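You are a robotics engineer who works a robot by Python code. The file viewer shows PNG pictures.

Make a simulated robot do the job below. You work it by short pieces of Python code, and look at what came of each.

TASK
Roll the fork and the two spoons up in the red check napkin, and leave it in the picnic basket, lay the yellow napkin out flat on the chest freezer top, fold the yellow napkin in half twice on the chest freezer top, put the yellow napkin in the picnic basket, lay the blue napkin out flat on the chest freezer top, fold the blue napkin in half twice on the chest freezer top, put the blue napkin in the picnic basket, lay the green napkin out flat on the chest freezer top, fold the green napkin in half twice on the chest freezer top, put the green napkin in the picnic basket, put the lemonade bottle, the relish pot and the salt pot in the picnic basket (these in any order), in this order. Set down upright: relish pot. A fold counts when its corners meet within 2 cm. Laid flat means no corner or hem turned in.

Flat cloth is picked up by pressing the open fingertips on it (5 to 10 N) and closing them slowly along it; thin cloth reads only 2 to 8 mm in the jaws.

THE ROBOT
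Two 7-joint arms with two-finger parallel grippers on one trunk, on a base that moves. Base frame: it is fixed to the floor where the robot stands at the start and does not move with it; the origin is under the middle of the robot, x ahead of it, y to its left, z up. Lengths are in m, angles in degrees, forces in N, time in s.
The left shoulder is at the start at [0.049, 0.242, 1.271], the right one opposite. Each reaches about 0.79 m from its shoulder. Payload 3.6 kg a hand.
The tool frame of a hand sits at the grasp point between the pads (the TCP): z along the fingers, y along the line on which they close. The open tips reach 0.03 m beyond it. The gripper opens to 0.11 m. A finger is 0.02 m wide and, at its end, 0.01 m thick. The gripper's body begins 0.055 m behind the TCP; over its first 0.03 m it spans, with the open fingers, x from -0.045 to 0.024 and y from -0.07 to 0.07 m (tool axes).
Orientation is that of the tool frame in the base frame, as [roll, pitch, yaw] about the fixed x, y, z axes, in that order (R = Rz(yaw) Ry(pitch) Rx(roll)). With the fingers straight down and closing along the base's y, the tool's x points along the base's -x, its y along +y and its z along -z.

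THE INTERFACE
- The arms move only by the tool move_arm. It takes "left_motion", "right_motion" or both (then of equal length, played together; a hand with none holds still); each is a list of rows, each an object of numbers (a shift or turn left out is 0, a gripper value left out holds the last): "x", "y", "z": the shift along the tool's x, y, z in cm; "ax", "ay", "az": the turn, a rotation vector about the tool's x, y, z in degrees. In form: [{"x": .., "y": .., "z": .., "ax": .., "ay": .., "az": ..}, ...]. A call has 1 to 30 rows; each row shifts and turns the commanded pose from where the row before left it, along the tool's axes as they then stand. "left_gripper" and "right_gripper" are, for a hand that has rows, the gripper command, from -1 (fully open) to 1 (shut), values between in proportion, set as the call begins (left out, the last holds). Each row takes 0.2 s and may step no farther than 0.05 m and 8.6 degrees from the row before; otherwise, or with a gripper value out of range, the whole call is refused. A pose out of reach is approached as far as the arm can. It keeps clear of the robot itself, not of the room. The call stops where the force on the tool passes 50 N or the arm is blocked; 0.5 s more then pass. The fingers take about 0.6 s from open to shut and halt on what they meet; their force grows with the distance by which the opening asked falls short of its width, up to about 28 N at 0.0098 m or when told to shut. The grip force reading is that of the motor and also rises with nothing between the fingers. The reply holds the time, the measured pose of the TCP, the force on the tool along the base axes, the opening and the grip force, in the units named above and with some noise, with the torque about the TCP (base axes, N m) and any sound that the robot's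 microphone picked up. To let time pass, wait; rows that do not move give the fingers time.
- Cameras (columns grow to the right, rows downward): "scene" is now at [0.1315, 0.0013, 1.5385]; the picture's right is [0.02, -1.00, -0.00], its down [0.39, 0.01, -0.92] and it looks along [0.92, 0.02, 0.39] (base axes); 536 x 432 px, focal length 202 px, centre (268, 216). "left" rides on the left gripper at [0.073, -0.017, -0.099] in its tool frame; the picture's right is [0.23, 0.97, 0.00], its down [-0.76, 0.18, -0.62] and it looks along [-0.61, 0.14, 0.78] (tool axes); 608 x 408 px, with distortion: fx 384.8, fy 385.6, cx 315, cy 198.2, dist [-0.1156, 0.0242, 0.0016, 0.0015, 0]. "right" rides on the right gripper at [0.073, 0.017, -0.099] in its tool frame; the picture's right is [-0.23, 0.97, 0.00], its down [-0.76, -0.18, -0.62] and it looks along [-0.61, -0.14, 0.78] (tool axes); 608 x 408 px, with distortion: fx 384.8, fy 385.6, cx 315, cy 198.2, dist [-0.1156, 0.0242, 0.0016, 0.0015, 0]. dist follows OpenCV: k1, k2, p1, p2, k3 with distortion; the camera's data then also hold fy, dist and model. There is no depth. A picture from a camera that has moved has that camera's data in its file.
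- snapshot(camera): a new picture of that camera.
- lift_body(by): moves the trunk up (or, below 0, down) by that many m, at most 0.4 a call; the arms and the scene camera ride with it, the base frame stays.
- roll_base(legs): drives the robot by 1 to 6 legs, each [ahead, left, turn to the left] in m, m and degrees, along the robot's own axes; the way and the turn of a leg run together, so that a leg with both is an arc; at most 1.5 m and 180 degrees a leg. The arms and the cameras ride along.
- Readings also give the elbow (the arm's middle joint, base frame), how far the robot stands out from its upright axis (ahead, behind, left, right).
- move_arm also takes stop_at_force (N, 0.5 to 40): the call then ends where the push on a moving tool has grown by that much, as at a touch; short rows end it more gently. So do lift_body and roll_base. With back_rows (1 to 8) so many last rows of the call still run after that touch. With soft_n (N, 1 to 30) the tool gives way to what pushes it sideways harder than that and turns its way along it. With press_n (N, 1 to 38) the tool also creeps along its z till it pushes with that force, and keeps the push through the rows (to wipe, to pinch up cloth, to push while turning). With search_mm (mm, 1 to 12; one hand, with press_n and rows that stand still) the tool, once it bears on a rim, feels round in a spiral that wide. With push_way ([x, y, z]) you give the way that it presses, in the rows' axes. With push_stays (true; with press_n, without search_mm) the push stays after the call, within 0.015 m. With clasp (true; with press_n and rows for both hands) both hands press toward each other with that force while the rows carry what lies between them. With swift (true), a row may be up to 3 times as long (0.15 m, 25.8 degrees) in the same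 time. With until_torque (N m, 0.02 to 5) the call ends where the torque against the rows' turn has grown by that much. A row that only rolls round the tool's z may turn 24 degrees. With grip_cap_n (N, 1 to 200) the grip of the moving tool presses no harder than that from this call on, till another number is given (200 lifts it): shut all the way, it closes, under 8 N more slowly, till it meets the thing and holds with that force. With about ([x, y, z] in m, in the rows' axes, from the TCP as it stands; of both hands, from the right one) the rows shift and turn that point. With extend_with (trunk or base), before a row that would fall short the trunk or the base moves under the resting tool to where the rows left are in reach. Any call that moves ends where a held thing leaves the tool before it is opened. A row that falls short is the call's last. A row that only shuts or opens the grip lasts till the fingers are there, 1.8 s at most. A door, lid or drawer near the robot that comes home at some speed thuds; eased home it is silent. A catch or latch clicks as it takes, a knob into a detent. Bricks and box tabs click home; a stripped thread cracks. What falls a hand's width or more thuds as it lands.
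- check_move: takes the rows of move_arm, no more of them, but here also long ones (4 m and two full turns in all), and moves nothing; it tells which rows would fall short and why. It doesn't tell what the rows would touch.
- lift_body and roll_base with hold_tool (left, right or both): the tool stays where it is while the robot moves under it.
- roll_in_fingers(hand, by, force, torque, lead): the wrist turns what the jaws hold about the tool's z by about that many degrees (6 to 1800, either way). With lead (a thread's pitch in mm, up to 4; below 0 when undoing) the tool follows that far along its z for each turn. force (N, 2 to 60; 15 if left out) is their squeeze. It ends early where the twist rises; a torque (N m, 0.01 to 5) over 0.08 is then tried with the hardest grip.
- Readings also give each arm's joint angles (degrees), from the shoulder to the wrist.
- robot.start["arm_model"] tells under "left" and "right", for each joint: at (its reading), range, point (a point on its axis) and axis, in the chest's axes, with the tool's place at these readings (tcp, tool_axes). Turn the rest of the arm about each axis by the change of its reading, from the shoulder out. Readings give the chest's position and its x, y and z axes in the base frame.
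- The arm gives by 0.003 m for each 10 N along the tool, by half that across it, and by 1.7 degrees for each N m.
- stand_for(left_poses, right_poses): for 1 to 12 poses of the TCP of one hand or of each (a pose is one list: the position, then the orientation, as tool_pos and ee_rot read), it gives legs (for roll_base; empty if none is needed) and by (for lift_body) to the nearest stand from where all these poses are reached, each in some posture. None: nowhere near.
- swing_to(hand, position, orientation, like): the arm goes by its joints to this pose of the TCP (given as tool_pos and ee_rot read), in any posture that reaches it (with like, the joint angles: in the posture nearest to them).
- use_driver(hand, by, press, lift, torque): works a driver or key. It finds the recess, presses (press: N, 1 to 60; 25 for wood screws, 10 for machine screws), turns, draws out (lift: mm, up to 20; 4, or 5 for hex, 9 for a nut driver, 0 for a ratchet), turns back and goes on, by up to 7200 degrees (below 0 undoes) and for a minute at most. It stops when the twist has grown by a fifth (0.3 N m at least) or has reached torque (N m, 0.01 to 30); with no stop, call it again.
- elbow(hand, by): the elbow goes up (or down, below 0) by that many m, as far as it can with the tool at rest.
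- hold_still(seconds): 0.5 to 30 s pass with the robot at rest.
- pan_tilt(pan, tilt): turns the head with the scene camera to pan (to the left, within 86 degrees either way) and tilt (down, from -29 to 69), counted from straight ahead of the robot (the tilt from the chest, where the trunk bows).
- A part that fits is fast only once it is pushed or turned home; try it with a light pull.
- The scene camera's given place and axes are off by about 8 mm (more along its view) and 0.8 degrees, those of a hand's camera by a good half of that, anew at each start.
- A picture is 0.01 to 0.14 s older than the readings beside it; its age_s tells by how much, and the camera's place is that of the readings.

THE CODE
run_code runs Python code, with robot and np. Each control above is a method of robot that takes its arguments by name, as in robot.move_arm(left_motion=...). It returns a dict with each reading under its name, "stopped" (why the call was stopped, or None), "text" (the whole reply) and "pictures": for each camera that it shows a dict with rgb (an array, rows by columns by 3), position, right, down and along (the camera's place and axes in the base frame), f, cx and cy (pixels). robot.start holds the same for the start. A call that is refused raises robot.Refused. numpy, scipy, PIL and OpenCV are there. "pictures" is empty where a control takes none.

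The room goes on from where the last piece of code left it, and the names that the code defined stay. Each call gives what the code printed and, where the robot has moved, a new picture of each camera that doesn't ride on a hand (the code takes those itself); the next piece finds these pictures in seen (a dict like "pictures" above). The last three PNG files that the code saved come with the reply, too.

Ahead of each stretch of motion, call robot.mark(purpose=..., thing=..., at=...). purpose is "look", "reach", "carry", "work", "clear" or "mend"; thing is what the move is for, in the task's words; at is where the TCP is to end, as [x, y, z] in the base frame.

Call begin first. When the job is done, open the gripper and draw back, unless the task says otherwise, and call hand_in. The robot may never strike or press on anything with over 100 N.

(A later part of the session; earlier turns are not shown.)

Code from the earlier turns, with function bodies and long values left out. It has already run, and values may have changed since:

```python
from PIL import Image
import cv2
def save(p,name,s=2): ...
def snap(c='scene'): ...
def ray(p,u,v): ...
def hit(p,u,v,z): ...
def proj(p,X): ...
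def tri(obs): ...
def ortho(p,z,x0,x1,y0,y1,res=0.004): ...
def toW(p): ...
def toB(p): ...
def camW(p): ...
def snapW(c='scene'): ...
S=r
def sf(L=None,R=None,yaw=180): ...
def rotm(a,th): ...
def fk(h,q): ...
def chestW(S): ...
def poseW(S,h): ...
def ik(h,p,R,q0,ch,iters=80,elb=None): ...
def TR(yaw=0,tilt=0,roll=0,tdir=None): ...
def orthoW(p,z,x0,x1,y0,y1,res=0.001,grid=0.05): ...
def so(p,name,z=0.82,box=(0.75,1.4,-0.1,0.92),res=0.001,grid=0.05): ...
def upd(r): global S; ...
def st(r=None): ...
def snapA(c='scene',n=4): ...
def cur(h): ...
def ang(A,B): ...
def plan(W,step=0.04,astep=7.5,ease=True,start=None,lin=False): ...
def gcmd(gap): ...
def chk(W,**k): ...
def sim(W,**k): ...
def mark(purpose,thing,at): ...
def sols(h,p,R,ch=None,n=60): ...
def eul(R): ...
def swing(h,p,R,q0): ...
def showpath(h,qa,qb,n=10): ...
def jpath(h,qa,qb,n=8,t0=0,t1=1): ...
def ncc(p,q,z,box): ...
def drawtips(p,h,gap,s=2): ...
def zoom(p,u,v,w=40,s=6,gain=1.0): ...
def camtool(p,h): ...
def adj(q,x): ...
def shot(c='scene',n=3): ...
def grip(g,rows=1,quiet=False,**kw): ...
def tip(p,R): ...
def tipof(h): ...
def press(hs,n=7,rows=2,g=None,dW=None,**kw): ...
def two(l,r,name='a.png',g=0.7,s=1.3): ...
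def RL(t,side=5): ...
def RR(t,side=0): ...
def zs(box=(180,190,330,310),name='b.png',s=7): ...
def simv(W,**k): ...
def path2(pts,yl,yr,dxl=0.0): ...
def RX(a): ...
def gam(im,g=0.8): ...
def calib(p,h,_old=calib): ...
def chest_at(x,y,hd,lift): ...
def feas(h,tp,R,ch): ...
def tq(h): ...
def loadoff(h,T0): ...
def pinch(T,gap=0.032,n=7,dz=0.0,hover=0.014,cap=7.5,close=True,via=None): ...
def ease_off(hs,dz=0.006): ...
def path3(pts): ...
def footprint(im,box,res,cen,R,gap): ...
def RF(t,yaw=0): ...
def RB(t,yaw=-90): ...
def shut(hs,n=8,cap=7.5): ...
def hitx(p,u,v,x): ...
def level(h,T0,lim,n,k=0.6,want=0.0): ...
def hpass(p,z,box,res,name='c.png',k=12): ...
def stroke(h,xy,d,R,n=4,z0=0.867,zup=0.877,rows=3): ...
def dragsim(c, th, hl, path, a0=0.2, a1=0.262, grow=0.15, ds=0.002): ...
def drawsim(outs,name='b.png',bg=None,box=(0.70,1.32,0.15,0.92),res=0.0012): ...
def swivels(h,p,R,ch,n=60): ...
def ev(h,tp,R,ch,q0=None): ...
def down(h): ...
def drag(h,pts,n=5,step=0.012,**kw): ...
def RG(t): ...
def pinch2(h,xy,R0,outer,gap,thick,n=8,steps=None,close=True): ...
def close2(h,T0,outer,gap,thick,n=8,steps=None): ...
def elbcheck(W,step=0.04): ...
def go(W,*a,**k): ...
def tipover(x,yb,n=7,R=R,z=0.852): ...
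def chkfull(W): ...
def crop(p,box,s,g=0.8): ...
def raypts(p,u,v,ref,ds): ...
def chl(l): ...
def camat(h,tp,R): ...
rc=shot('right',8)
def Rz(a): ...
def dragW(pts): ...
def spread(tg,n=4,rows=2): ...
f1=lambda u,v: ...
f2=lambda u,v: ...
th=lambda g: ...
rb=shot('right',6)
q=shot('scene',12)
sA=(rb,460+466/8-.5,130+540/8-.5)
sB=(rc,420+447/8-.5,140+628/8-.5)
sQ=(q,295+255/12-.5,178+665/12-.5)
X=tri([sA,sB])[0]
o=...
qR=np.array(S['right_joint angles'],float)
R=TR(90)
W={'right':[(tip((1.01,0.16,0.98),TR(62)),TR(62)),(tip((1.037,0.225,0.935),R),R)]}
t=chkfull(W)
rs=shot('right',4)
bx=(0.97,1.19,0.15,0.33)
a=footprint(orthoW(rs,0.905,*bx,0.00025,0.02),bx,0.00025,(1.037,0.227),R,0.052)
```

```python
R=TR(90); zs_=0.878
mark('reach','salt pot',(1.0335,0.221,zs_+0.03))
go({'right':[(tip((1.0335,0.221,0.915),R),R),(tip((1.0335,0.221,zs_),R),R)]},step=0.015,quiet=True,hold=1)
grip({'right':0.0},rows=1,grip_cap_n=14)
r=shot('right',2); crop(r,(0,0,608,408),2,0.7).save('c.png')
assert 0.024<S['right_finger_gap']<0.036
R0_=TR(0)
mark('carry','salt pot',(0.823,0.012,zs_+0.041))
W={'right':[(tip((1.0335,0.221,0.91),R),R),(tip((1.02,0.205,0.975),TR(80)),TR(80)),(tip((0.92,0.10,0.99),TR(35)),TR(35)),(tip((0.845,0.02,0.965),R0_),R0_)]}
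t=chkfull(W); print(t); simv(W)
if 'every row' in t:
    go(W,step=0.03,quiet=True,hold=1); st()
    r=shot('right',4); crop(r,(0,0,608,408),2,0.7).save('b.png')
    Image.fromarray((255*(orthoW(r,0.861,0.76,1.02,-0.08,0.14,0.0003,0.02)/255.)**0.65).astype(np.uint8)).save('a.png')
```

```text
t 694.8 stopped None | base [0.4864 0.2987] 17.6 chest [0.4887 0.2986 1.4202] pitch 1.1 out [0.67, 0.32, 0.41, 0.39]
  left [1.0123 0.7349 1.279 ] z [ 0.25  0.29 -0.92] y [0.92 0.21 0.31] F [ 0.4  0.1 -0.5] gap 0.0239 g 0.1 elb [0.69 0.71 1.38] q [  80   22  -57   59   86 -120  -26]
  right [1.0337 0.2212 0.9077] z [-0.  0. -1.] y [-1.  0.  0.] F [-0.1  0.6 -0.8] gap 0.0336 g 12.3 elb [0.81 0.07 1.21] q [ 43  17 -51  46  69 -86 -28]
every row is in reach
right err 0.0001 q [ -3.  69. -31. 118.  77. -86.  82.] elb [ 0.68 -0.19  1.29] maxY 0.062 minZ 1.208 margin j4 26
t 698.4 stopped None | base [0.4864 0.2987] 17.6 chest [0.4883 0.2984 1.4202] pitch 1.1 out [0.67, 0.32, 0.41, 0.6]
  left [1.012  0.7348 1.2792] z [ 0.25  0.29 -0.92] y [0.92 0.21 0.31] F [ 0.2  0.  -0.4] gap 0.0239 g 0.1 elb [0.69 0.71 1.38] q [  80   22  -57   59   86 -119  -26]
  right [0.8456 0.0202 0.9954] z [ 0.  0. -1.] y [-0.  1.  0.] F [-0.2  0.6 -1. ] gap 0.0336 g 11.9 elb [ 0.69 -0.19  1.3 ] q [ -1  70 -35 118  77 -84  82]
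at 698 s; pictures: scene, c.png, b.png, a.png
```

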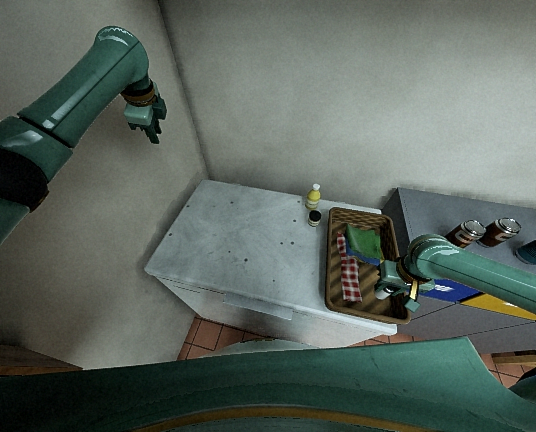

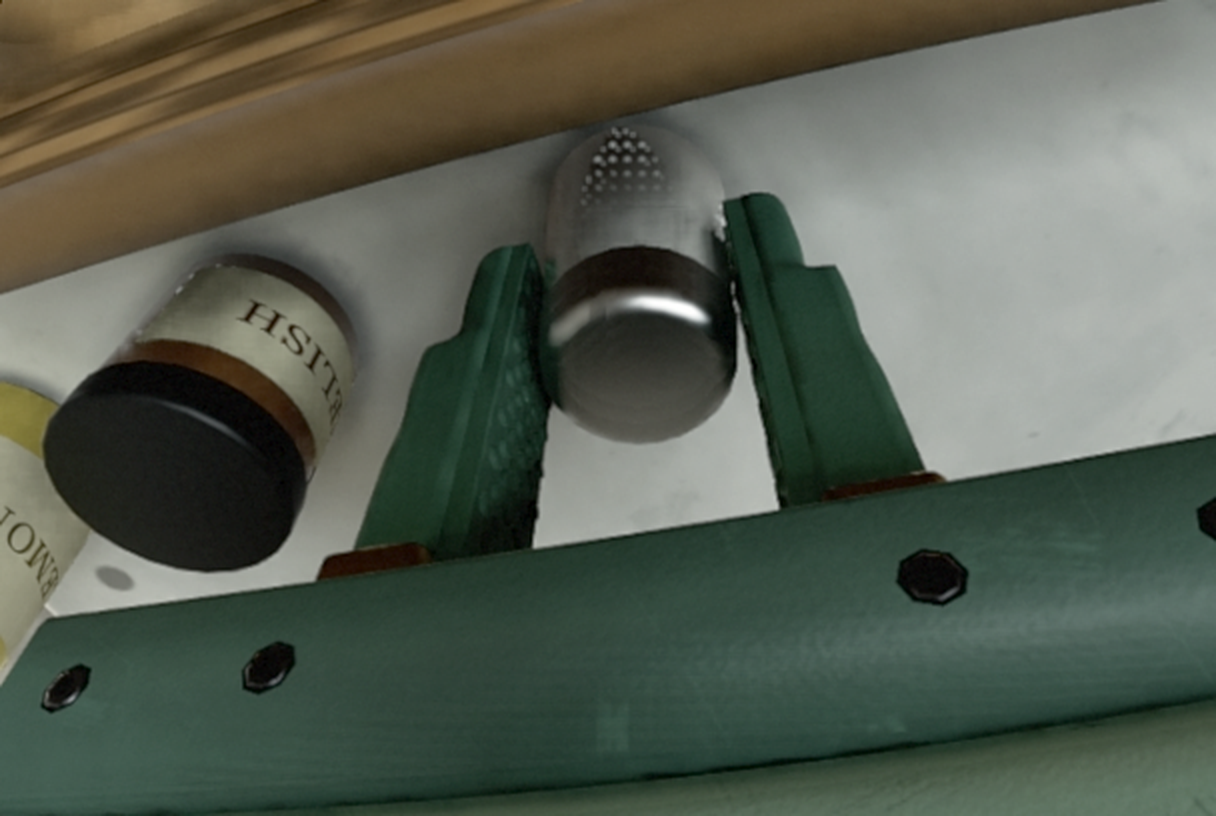

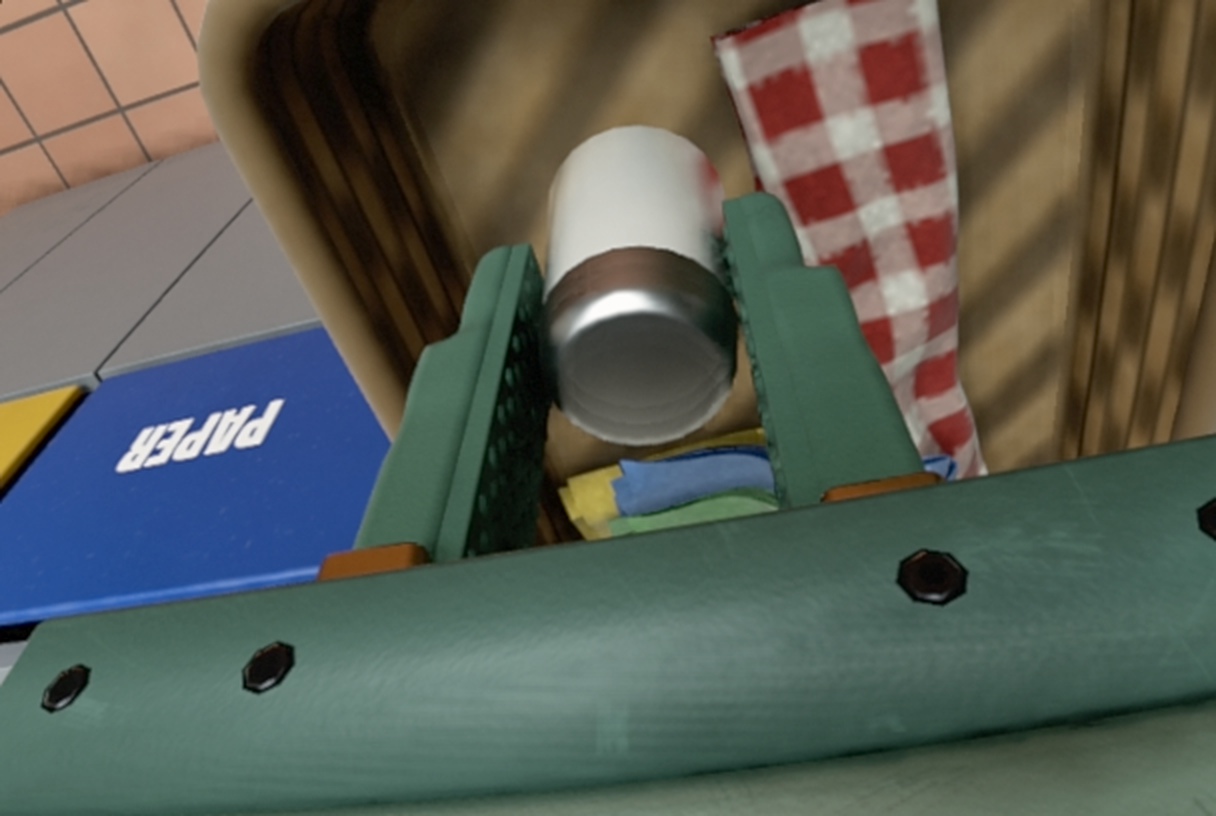

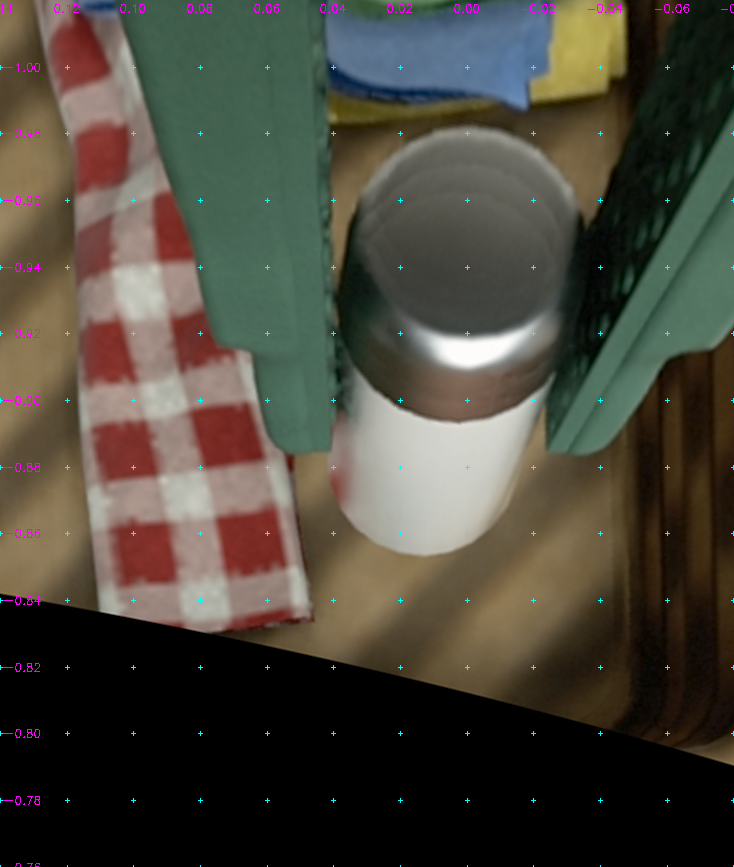

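```python
R=TR(0); xy=(0.828,-0.008)
mark('carry','salt pot',(*xy,0.9185))
go({'right':[(tip((0.831,-0.004,0.925),R),R),(tip((*xy,0.896),R),R)]},step=0.02,quiet=True)
print(tipof('right'),toW(S['right_contact_force']).round(1))
go({'right':[(tip((*xy,0.882),R),R)]},step=0.004,quiet=True,stop_at_force=2.5)
print(S['stopped'],tipof('right'),toW(S['right_contact_force']).round(1))
r=shot('right',3); crop(r,(0,0,608,408),2,0.7).save('c.png')
```

```text
[ 0.8271 -0.0083  0.8961] [-0.3  0.3 -1. ]
  >> ["stopped in row 5 (right hand): the force on the tool changed by as much as was asked; the commanded pose now lies on the row's line, as far along as the tool got"]
  !! right off by [ 0.0001 -0.0006  0.0054]
stopped in row 5 (right hand): the force on the tool changed by as much as was asked; the commanded pose now lies on the row's line, as far along as the tool got [ 0.8281 -0.0086  0.8874] [-0.   0.4 -1.4]
at 701 s; pictures: scene, c.png
```

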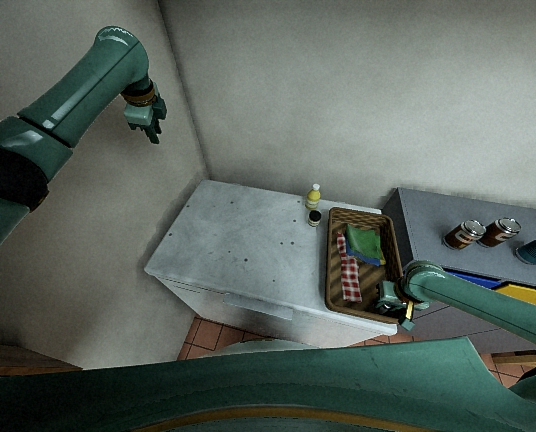

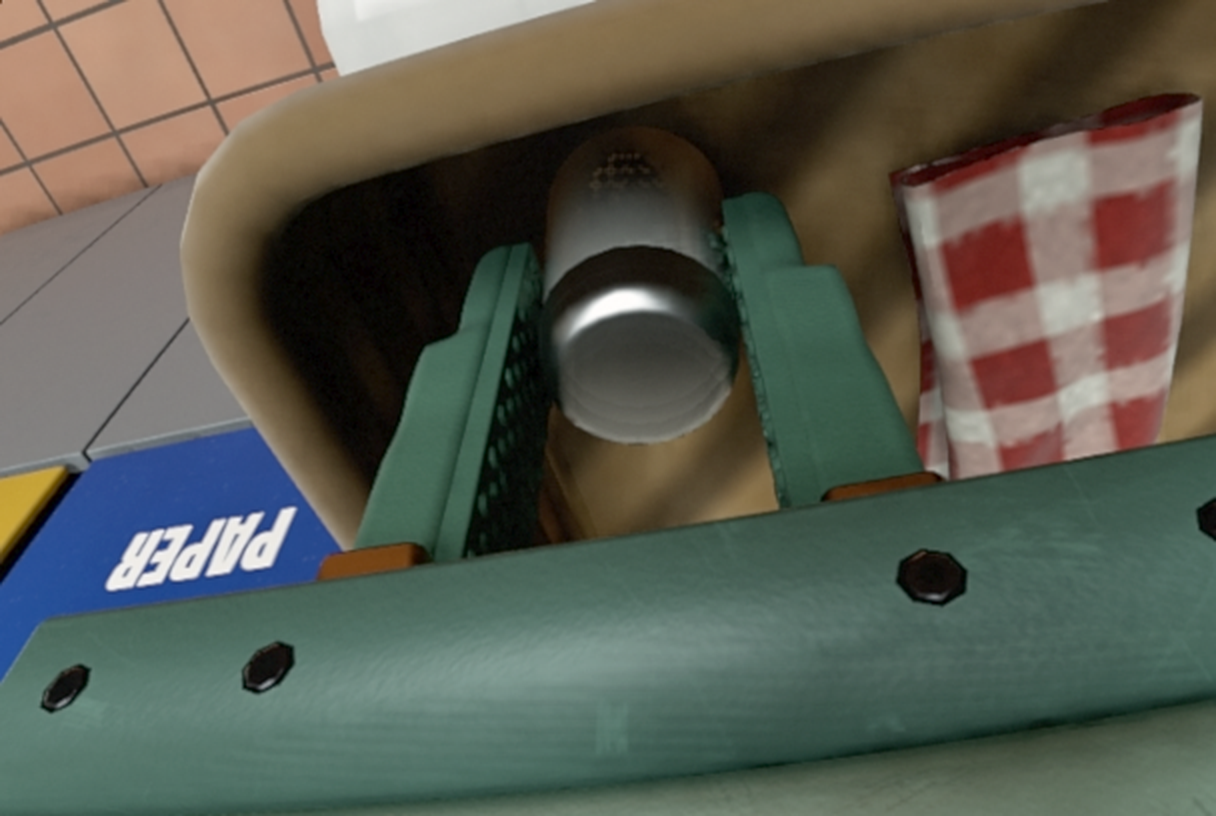

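```python
mark('clear','salt pot',(0.84,0.0,0.99))
grip({'right':0.046},rows=1,quiet=True)
p,R=cur('right')
go({'right':[(p+[0,0,0.045],R),(tip((0.845,0.005,0.965),R),R)]},step=0.025,quiet=True)
r=shot('right',3); crop(r,(0,0,608,408),2,0.7).save('c.png'); rS=r
mark('reach','relish pot',(1.131,0.234,0.902))
R45=TR(45)
W={'right':[(tip((0.96,0.12,1.03),TR(22)),TR(22)),(tip((1.11,0.222,1.06),R45),R45)]}
t=chkfull(W); print(t); simv(W)
if 'every row' in t:
    go(W,grip={'right':0.068},step=0.035,quiet=True)
    upd(robot.lift_body(by=-0.12)); st(); print(tipof('right'))
    r=shot('right',4); crop(r,(0,0,608,408),2,0.7).save('b.png')
    bx=(1.05,1.27,0.14,0.33); a=footprint(orthoW(r,0.902,*bx,0.00025,0.02),bx,0.00025,(1.131,0.234),R45,0.068); Image.fromarray((255*(a/255.)**0.7).astype(np.uint8)).save('a.png')
```

```text
every row is in reach
right err 0.0001 q [  60.   19.  -44.   50.   84. -115.   28.] elb [0.86 0.08 1.28] maxY 0.076 minZ 1.240 margin j4 26
t 708.0 stopped None | base [0.4863 0.2987] 17.6 chest [0.5039 0.3034 1.2999] pitch 3.7 out [0.67, 0.32, 0.42, 0.4]
  left [1.0112 0.735  1.1604] z [ 0.25  0.29 -0.92] y [0.92 0.21 0.32] F [ 0.3 -0.1 -0.4] gap 0.0239 g 0.1 elb [0.7  0.72 1.24] q [  78   23  -50   67   86 -128  -21]
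  right [1.1094 0.2233 0.97  ] z [-0. -0. -1.] y [-0.71  0.71 -0.  ] F [ 0.3  0.2 -0.7] gap 0.0676 g 0.0 elb [0.86 0.07 1.14] q [  57   20  -37   59   83 -123   33]
[1.1094 0.2233 0.94  ]
at 708 s; pictures: scene, c.png, b.png, a.png
```

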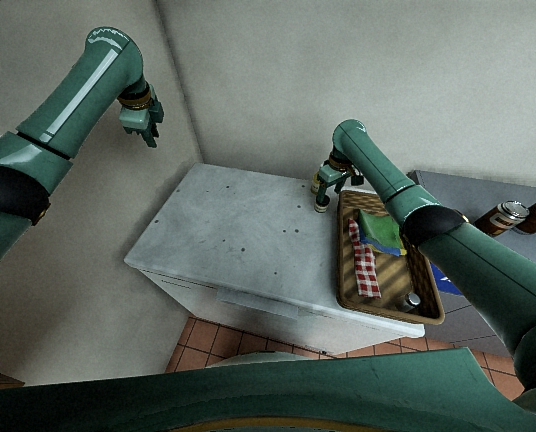

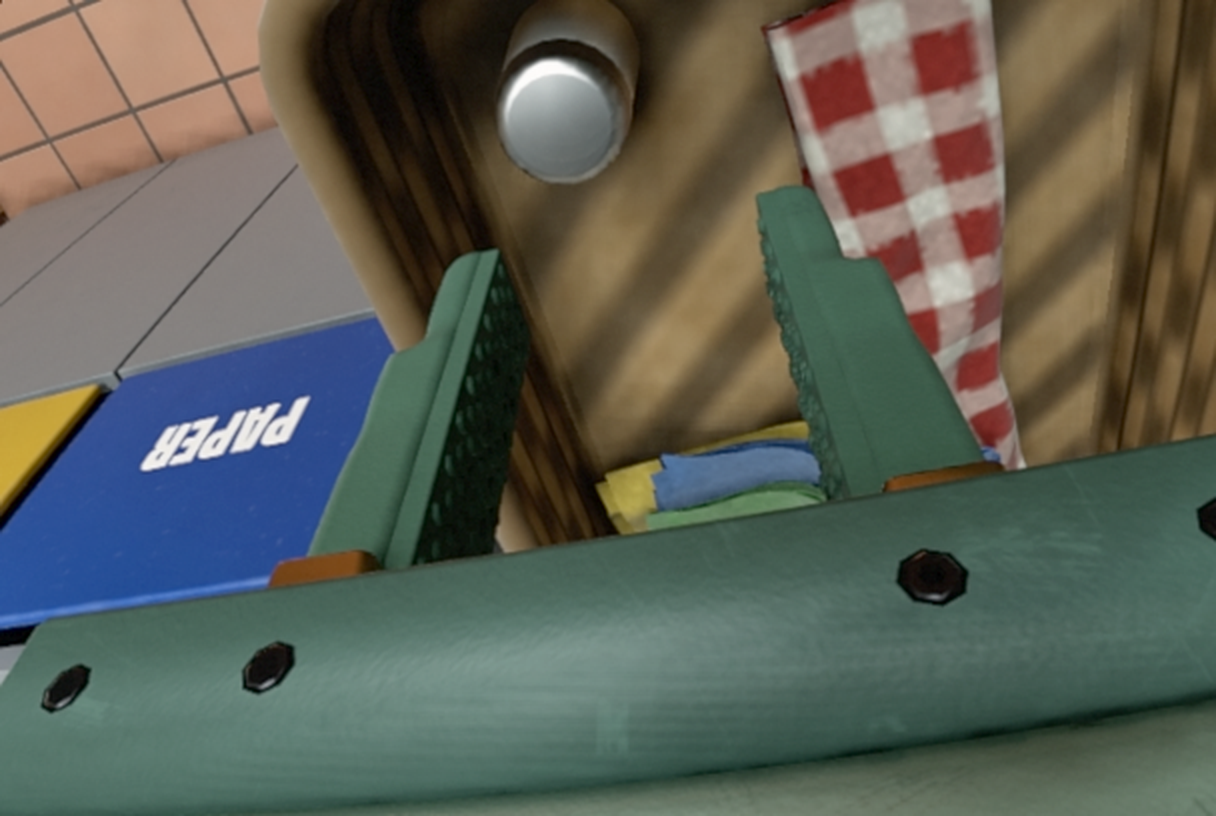

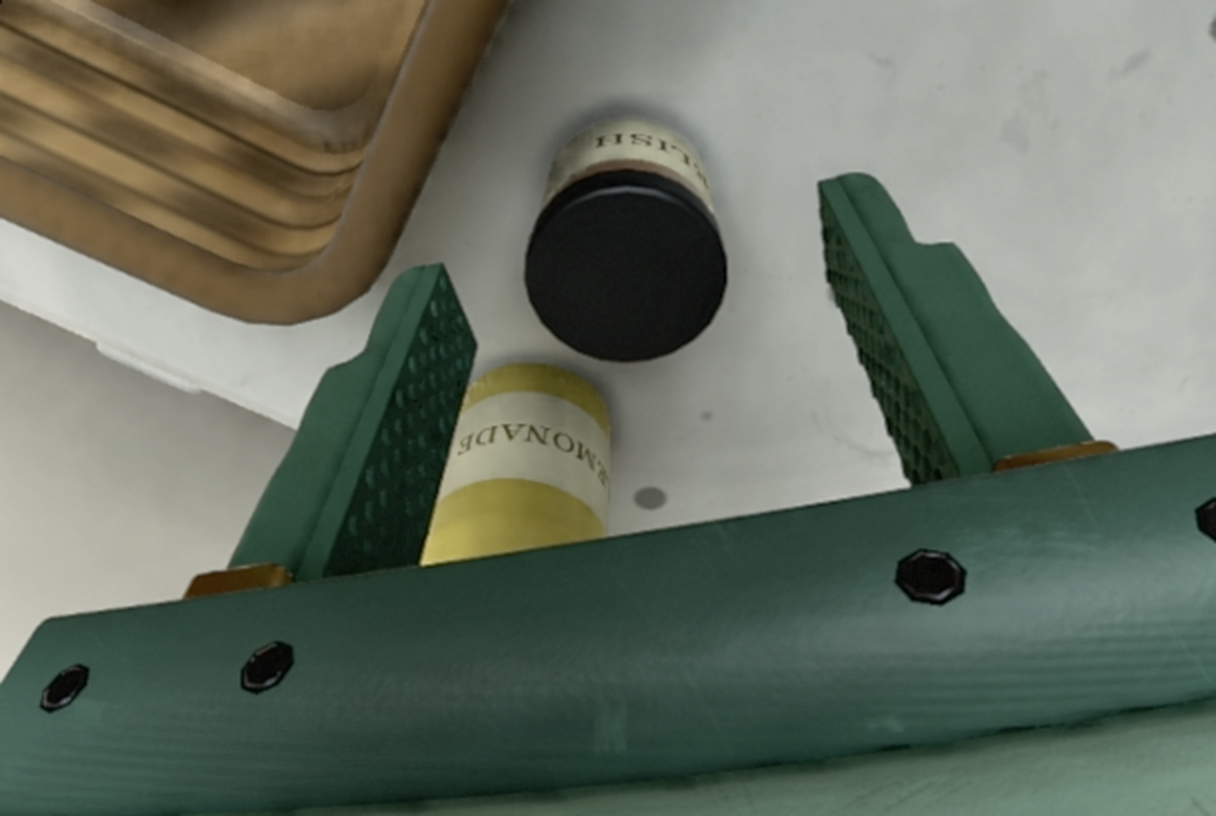

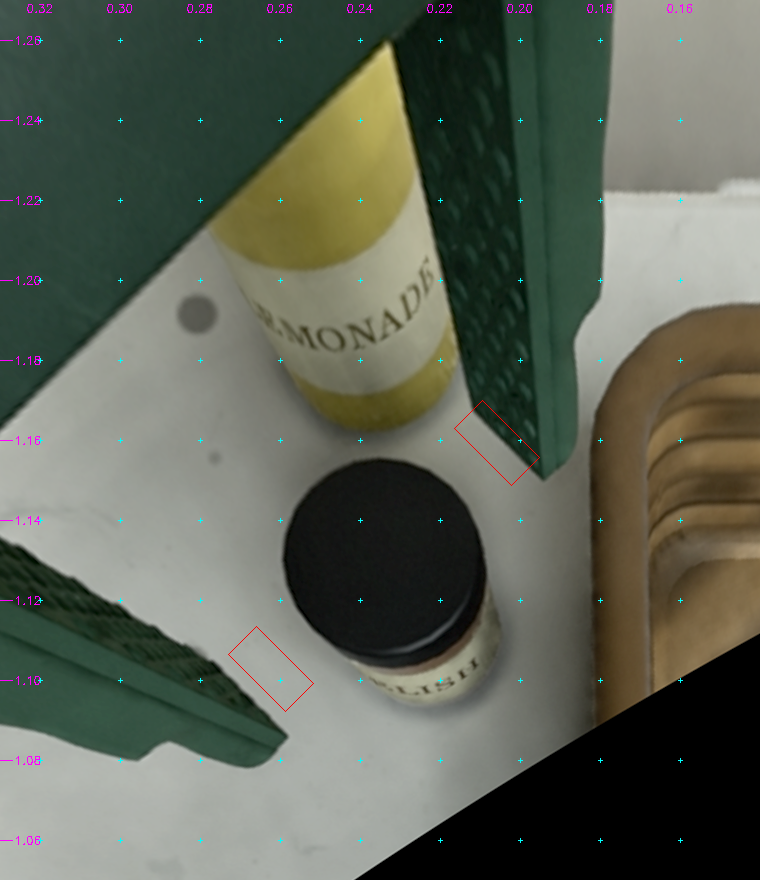

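```python
zr_=0.874; xy=(1.1305,0.234)
W={'right':[(tip((1.127,0.232,0.922),R45),R45),(tip((*xy,0.903),R45),R45),(tip((*xy,zr_),R45),R45)]}
t=chkfull(W); print(t); simv(W); assert 'every row' in t
go(W,step=0.015,quiet=True,hold=1); print(toW(S['right_contact_force']).round(1))
grip({'right':0.0},rows=1,grip_cap_n=16)
r=shot('right',2); crop(r,(0,0,608,408),2,0.7).save('c.png')
assert 0.04<S['right_finger_gap']<0.058
R0_=TR(0)
mark('carry','relish pot',(0.876,0.013,zr_+0.04))
W={'right':[(tip((1.128,0.234,0.905),R45),R45),(tip((1.10,0.222,0.965),TR(42)),TR(42)),(tip((0.99,0.12,0.985),TR(20)),TR(20)),(tip((0.885,0.02,0.965),R0_),R0_)]}
t=chkfull(W); print(t); simv(W)
if 'every row' in t:
    go(W,step=0.03,quiet=True,hold=1); st()
    r=shot('right',4); crop(r,(0,0,608,408),2,0.7).save('b.png')
    crop(r,(270,190,390,270),9,0.7).save('a.png')
```

```text
every row is in reach
right err 0.0001 q [ 62.  11. -40.  31.  70. -99.  12.] elb [0.87 0.12 1.16] maxY 0.123 minZ 1.149 margin j4 29
[-0.1  0.5 -0.2]
t 711.0 stopped None | base [0.4864 0.2987] 17.6 chest [0.5048 0.3039 1.2995] pitch 3.8 out [0.67, 0.32, 0.42, 0.36]
  left [1.0124 0.7352 1.1589] z [ 0.24  0.29 -0.92] y [0.93 0.21 0.31] F [ 0.5  0.1 -0.4] gap 0.0239 g 0.0 elb [0.7  0.72 1.24] q [  78   23  -50   66   86 -128  -21]
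  right [1.1303 0.2331 0.9031] z [-0. -0. -1.] y [-0.71  0.71 -0.  ] F [-0.   0.2 -0.7] gap 0.0491 g 14.6 elb [0.87 0.12 1.15] q [  62   12  -40   32   70 -100   13]
every row is in reach
right err 0.0002 q [  -6.   71.   -4.  128.  103. -111.   90.] elb [ 0.69 -0.2   1.19] maxY 0.111 minZ 1.120 margin j4 16
t 714.4 stopped None | base [0.4864 0.2987] 17.6 chest [0.5044 0.3036 1.3007] pitch 3.7 out [0.67, 0.32, 0.42, 0.62]
  left [1.0119 0.7351 1.1592] z [ 0.25  0.29 -0.92] y [0.92 0.21 0.31] F [ 0.5  0.5 -0.5] gap 0.0239 g 0.1 elb [0.7  0.72 1.24] q [  78   23  -50   66   86 -128  -21]
  right [0.8849 0.0208 0.9947] z [ 0.01  0.   -1.  ] y [0. 1. 0.] F [-0.   0.3 -2.1] gap 0.0491 g 14.3 elb [ 0.71 -0.2   1.22] q [  -3   77  -10  128  100 -102   89]
at 714 s; pictures: scene, c.png, b.png, a.png
```

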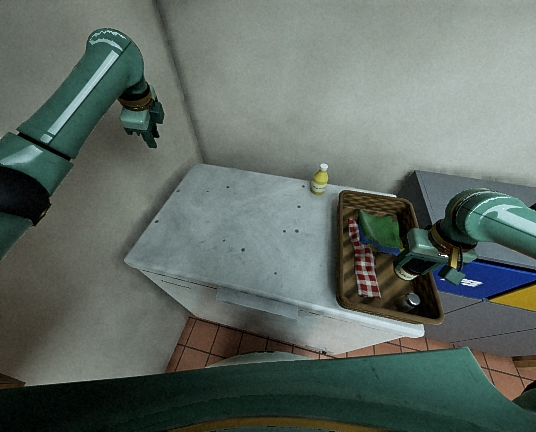

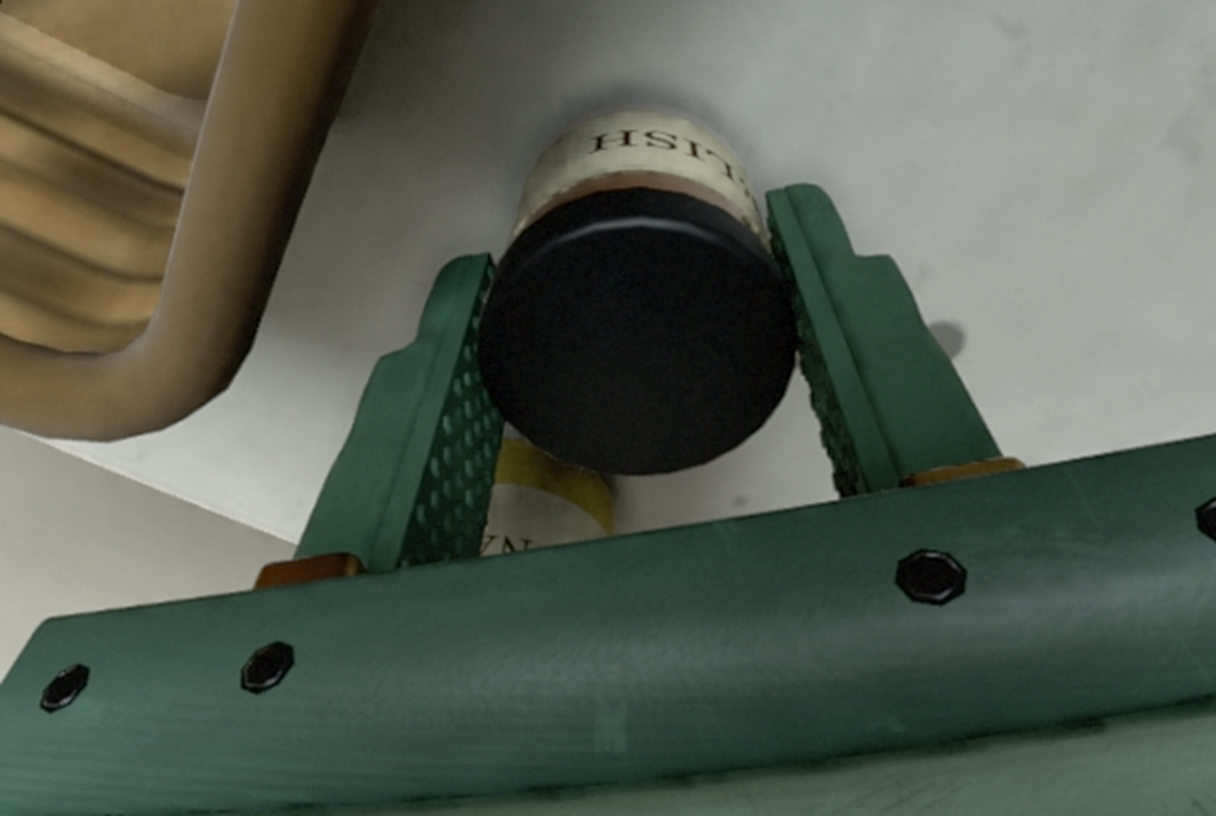

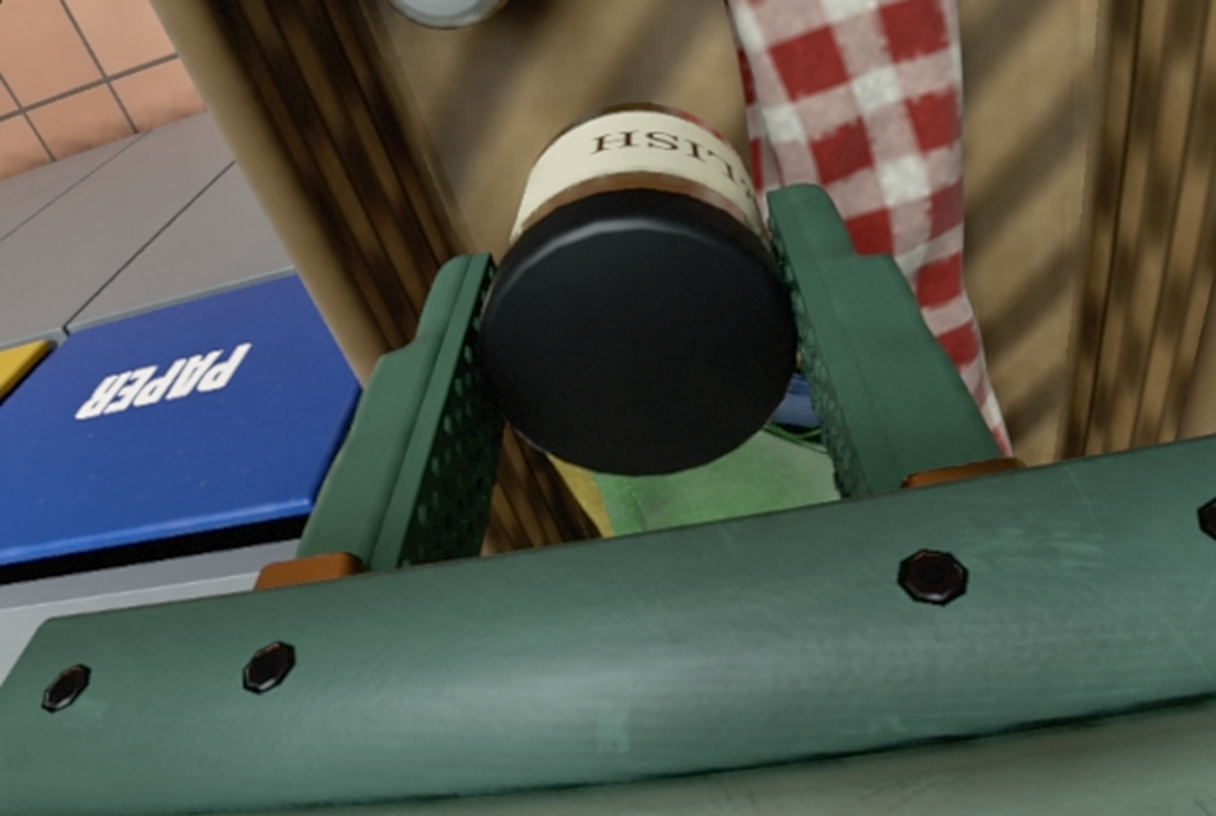

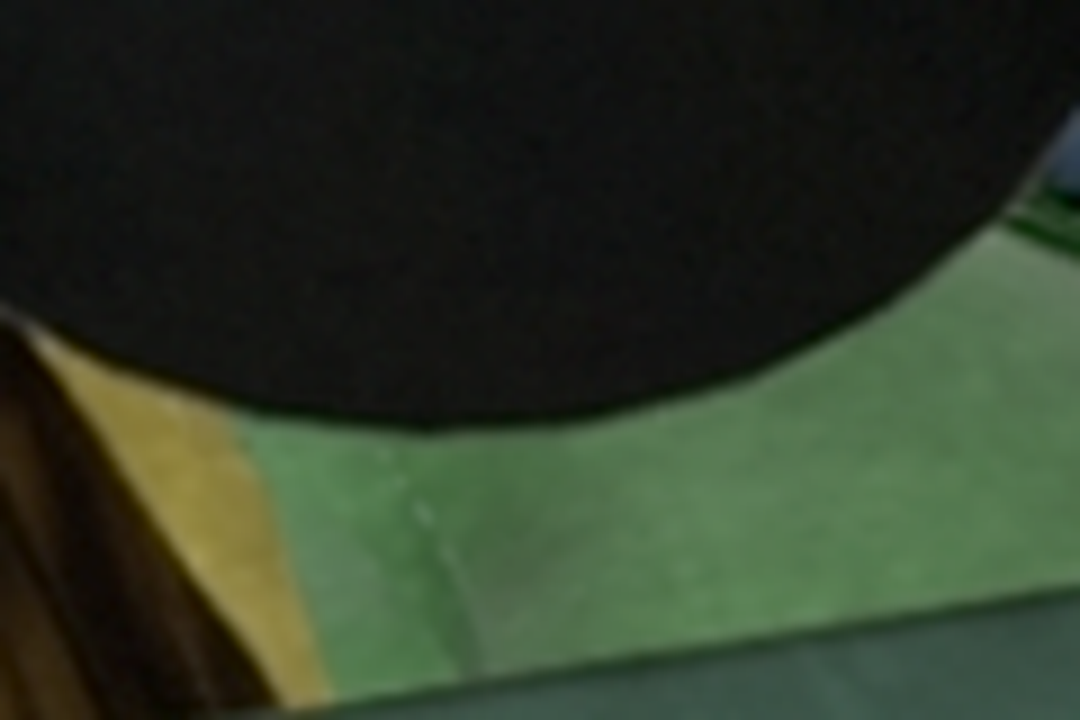

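```python
print('salt',hit(rS,560/2,123/2,0.921))
R=TR(0); xy=(0.876,0.013)
go({'right':[(tip((0.878,0.014,0.93),R),R),(tip((*xy,0.892),R),R)]},step=0.02,quiet=True)
print(tipof('right'),toW(S['right_contact_force']).round(1))
go({'right':[(tip((*xy,0.878),R),R)]},step=0.004,quiet=True,stop_at_force=3)
print(S['stopped'],tipof('right'),toW(S['right_contact_force']).round(1))
z=tipof('right')[2]
if S['stopped'] and 0.879<z<0.888:
    mark('clear','relish pot',(0.89,0.02,0.99))
    grip({'right':0.062},rows=1,quiet=True)
    p,R=cur('right')
    go({'right':[(p+[0,0,0.04],R),(tip((0.905,0.015,0.965),R),R)]},step=0.025,quiet=True,hold=1)
    rR=shot('right',8); crop(rR,(0,0,608,408),2,0.7).save('b.png')
    Image.fromarray((255*(orthoW(rR,0.877,0.86,1.06,-0.06,0.14,0.00025,0.02)/255.)**0.65).astype(np.uint8)).save('a.png')
```

```text
salt [ 0.8292 -0.0075  0.921 ]
[0.8758 0.0123 0.8911] [-0.1  0.1 -2.4]
  >> ["stopped in row 5 (right hand): the force on the tool changed by as much as was asked; the commanded pose now lies on the row's line, as far along as the tool got"]
  !! right off by [ 0.0002 -0.0008  0.0056]
stopped in row 5 (right hand): the force on the tool changed by as much as was asked; the commanded pose now lies on the row's line, as far along as the tool got [0.8762 0.0122 0.8836] [-0.1  0.1 -1.7]
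at 719 s; pictures: scene, b.png, a.png
```

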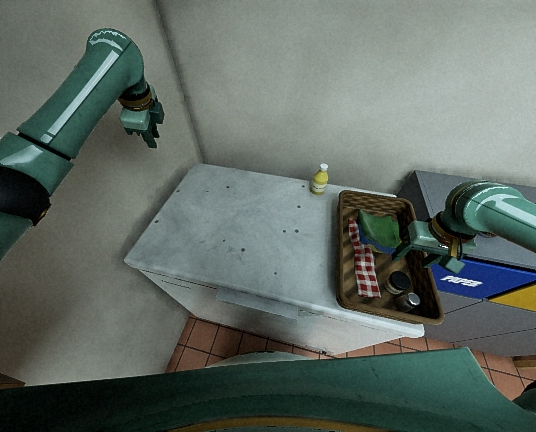

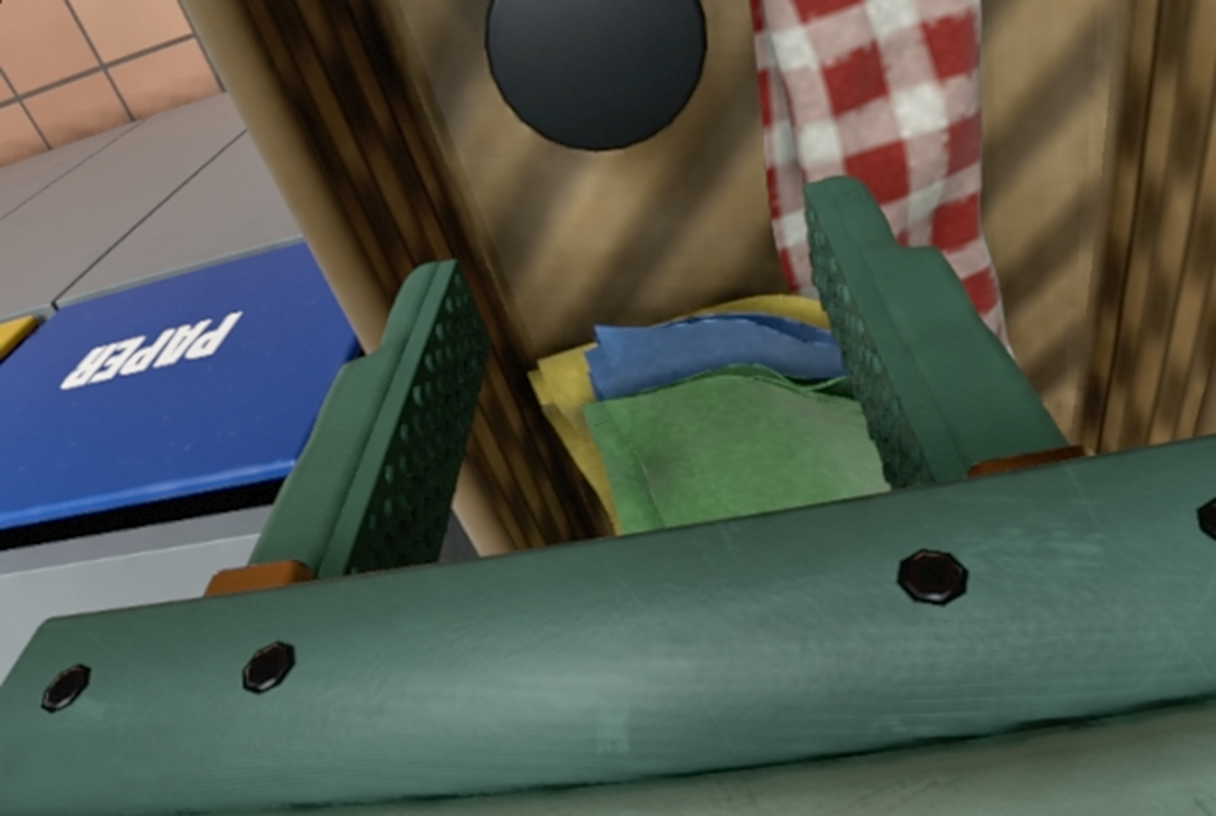

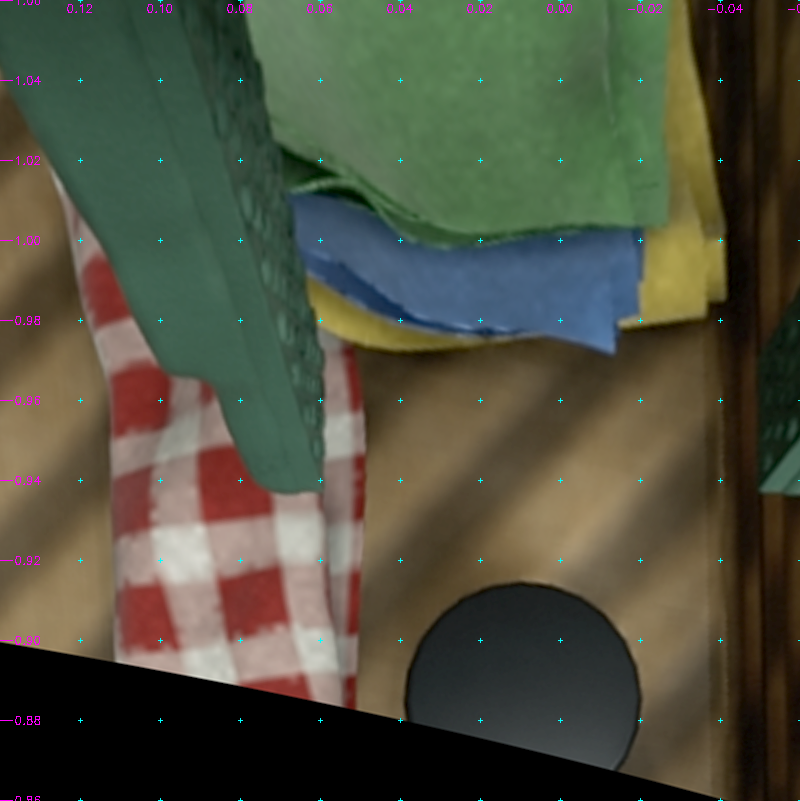

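```python
crop(rR,(255,145,345,225),12,0.65).save('a.png'); crop(rS,(290,205,380,275),12,0.65).save('b.png'); print(rR['position'],rS['position'])
```

```text
[0.8367 0.0296 1.0919] [0.7765 0.0207 1.0919]
at 719 s; pictures: a.png, b.png
```

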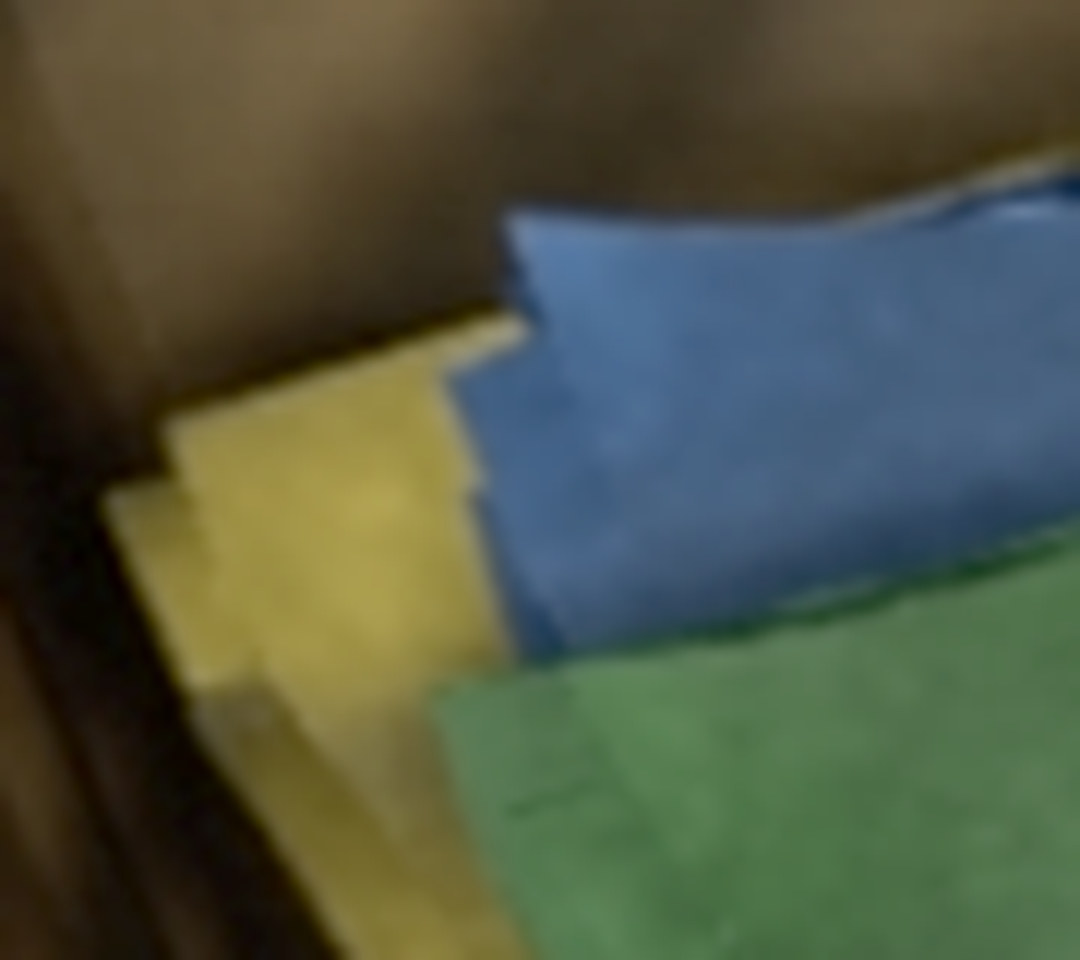

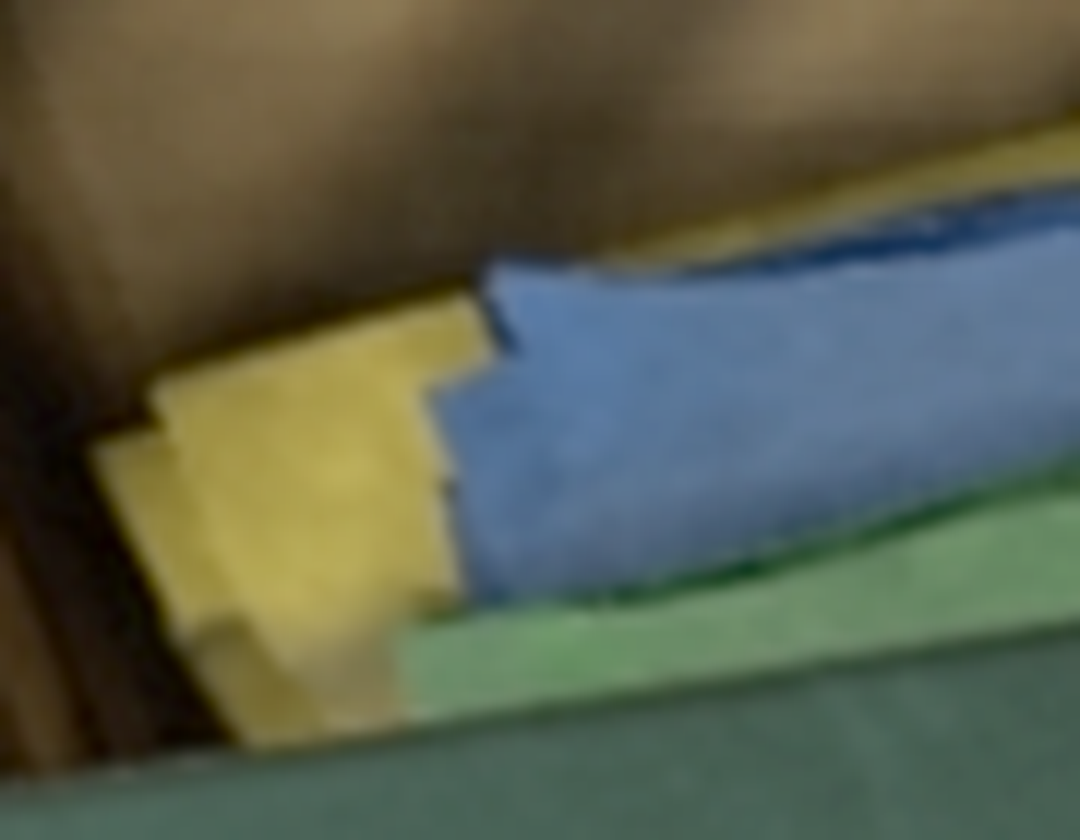

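```python
f1=lambda u,v:(rR,255+u/12-.5,145+v/12-.5); f2=lambda u,v:(rS,290+u/12-.5,205+v/12-.5); f3=lambda u,v:(rc,80+u/9-.5,v/9-.5)
D=tri([f1(505,210),f2(486,260)]); C=tri([f1(444,376),f2(425,397)]); B=tri([f1(468,492),f2(442,484)])
print(D,C,B,np.linalg.norm(D[0]-B[0]))
D=tri([f1(505,210),f2(486,260),f3(498,308)]); B=tri([f1(468,492),f2(442,484),f3(419,540)]); print(D,B,np.linalg.norm(D[0]-B[0]))
print('relish',hit(rR,596/2,38/2,0.912))
```

```text
(array([ 0.9697, -0.0131,  0.8797]), [0.0001, 0.0001]) (array([ 0.9782, -0.0189,  0.8819]), [0.0002, 0.0002]) (array([ 0.9866, -0.0197,  0.8814]), [0.0002, 0.0002]) 0.018204795086010018
(array([ 0.9702, -0.0128,  0.8781]), [0.0006, 0.001, 0.0015]) (array([ 0.9874, -0.0194,  0.8796]), [0.0006, 0.001, 0.0015]) 0.018526540365857654
relish [0.8758 0.0133 0.912 ]
at 719 s; pictures: none, as the robot has not moved
```

```python
Rb=TR(0,30); tcpB=np.array([1.2175,0.251,0.932])
mark('reach','lemonade bottle',tcpB)
W={'right':[(tip((1.04,0.15,0.995),TR(0,16)),TR(0,16)),(tcpB-0.09*Rb[:,2],Rb)]}
Wf={'right':W['right']+[(tcpB,Rb)]}
t=chkfull(Wf); print(t); simv(Wf); assert 'every row' in t
go(W,grip={'right':0.076},step=0.035,quiet=True,hold=1); st()
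r=shot('right',4); im=np.array(crop(r,(0,0,608,408),2,0.7))
for z in (0.851,0.926,0.975):
    rr=0.026 if z<0.95 else 0.013
    P=np.array([[1.2225+rr*np.cos(a),0.251+rr*np.sin(a),z] for a in np.linspace(0,2*np.pi,40)]); cv2.polylines(im,[((proj(r,P)+0.5)*2).astype(np.int32)],True,(255,0,0),1)
Image.fromarray(im).save('b.png')
```

```text
every row is in reach
right err 0.0001 q [ 62.  11. -46.  34.  44. -68.  56.] elb [0.87 0.12 1.15] maxY 0.122 minZ 1.112 margin j4 21
t 722.4 stopped None | base [0.4864 0.2987] 17.6 chest [0.5046 0.3038 1.301 ] pitch 3.7 out [0.68, 0.32, 0.42, 0.41]
  left [1.0122 0.7351 1.1589] z [ 0.24  0.29 -0.92] y [0.93 0.21 0.31] F [ 0.4  0.3 -0.4] gap 0.0239 g 0.1 elb [0.7  0.72 1.24] q [  78   23  -50   66   86 -128  -21]
  right [1.1727 0.25   1.0087] z [ 0.5   0.   -0.87] y [-0.  1. -0.] F [-0.5  0.7  0.1] gap 0.0762 g 0.1 elb [0.86 0.06 1.13] q [ 56  21 -41  69  53 -97  74]
at 722 s; pictures: scene, b.png
```

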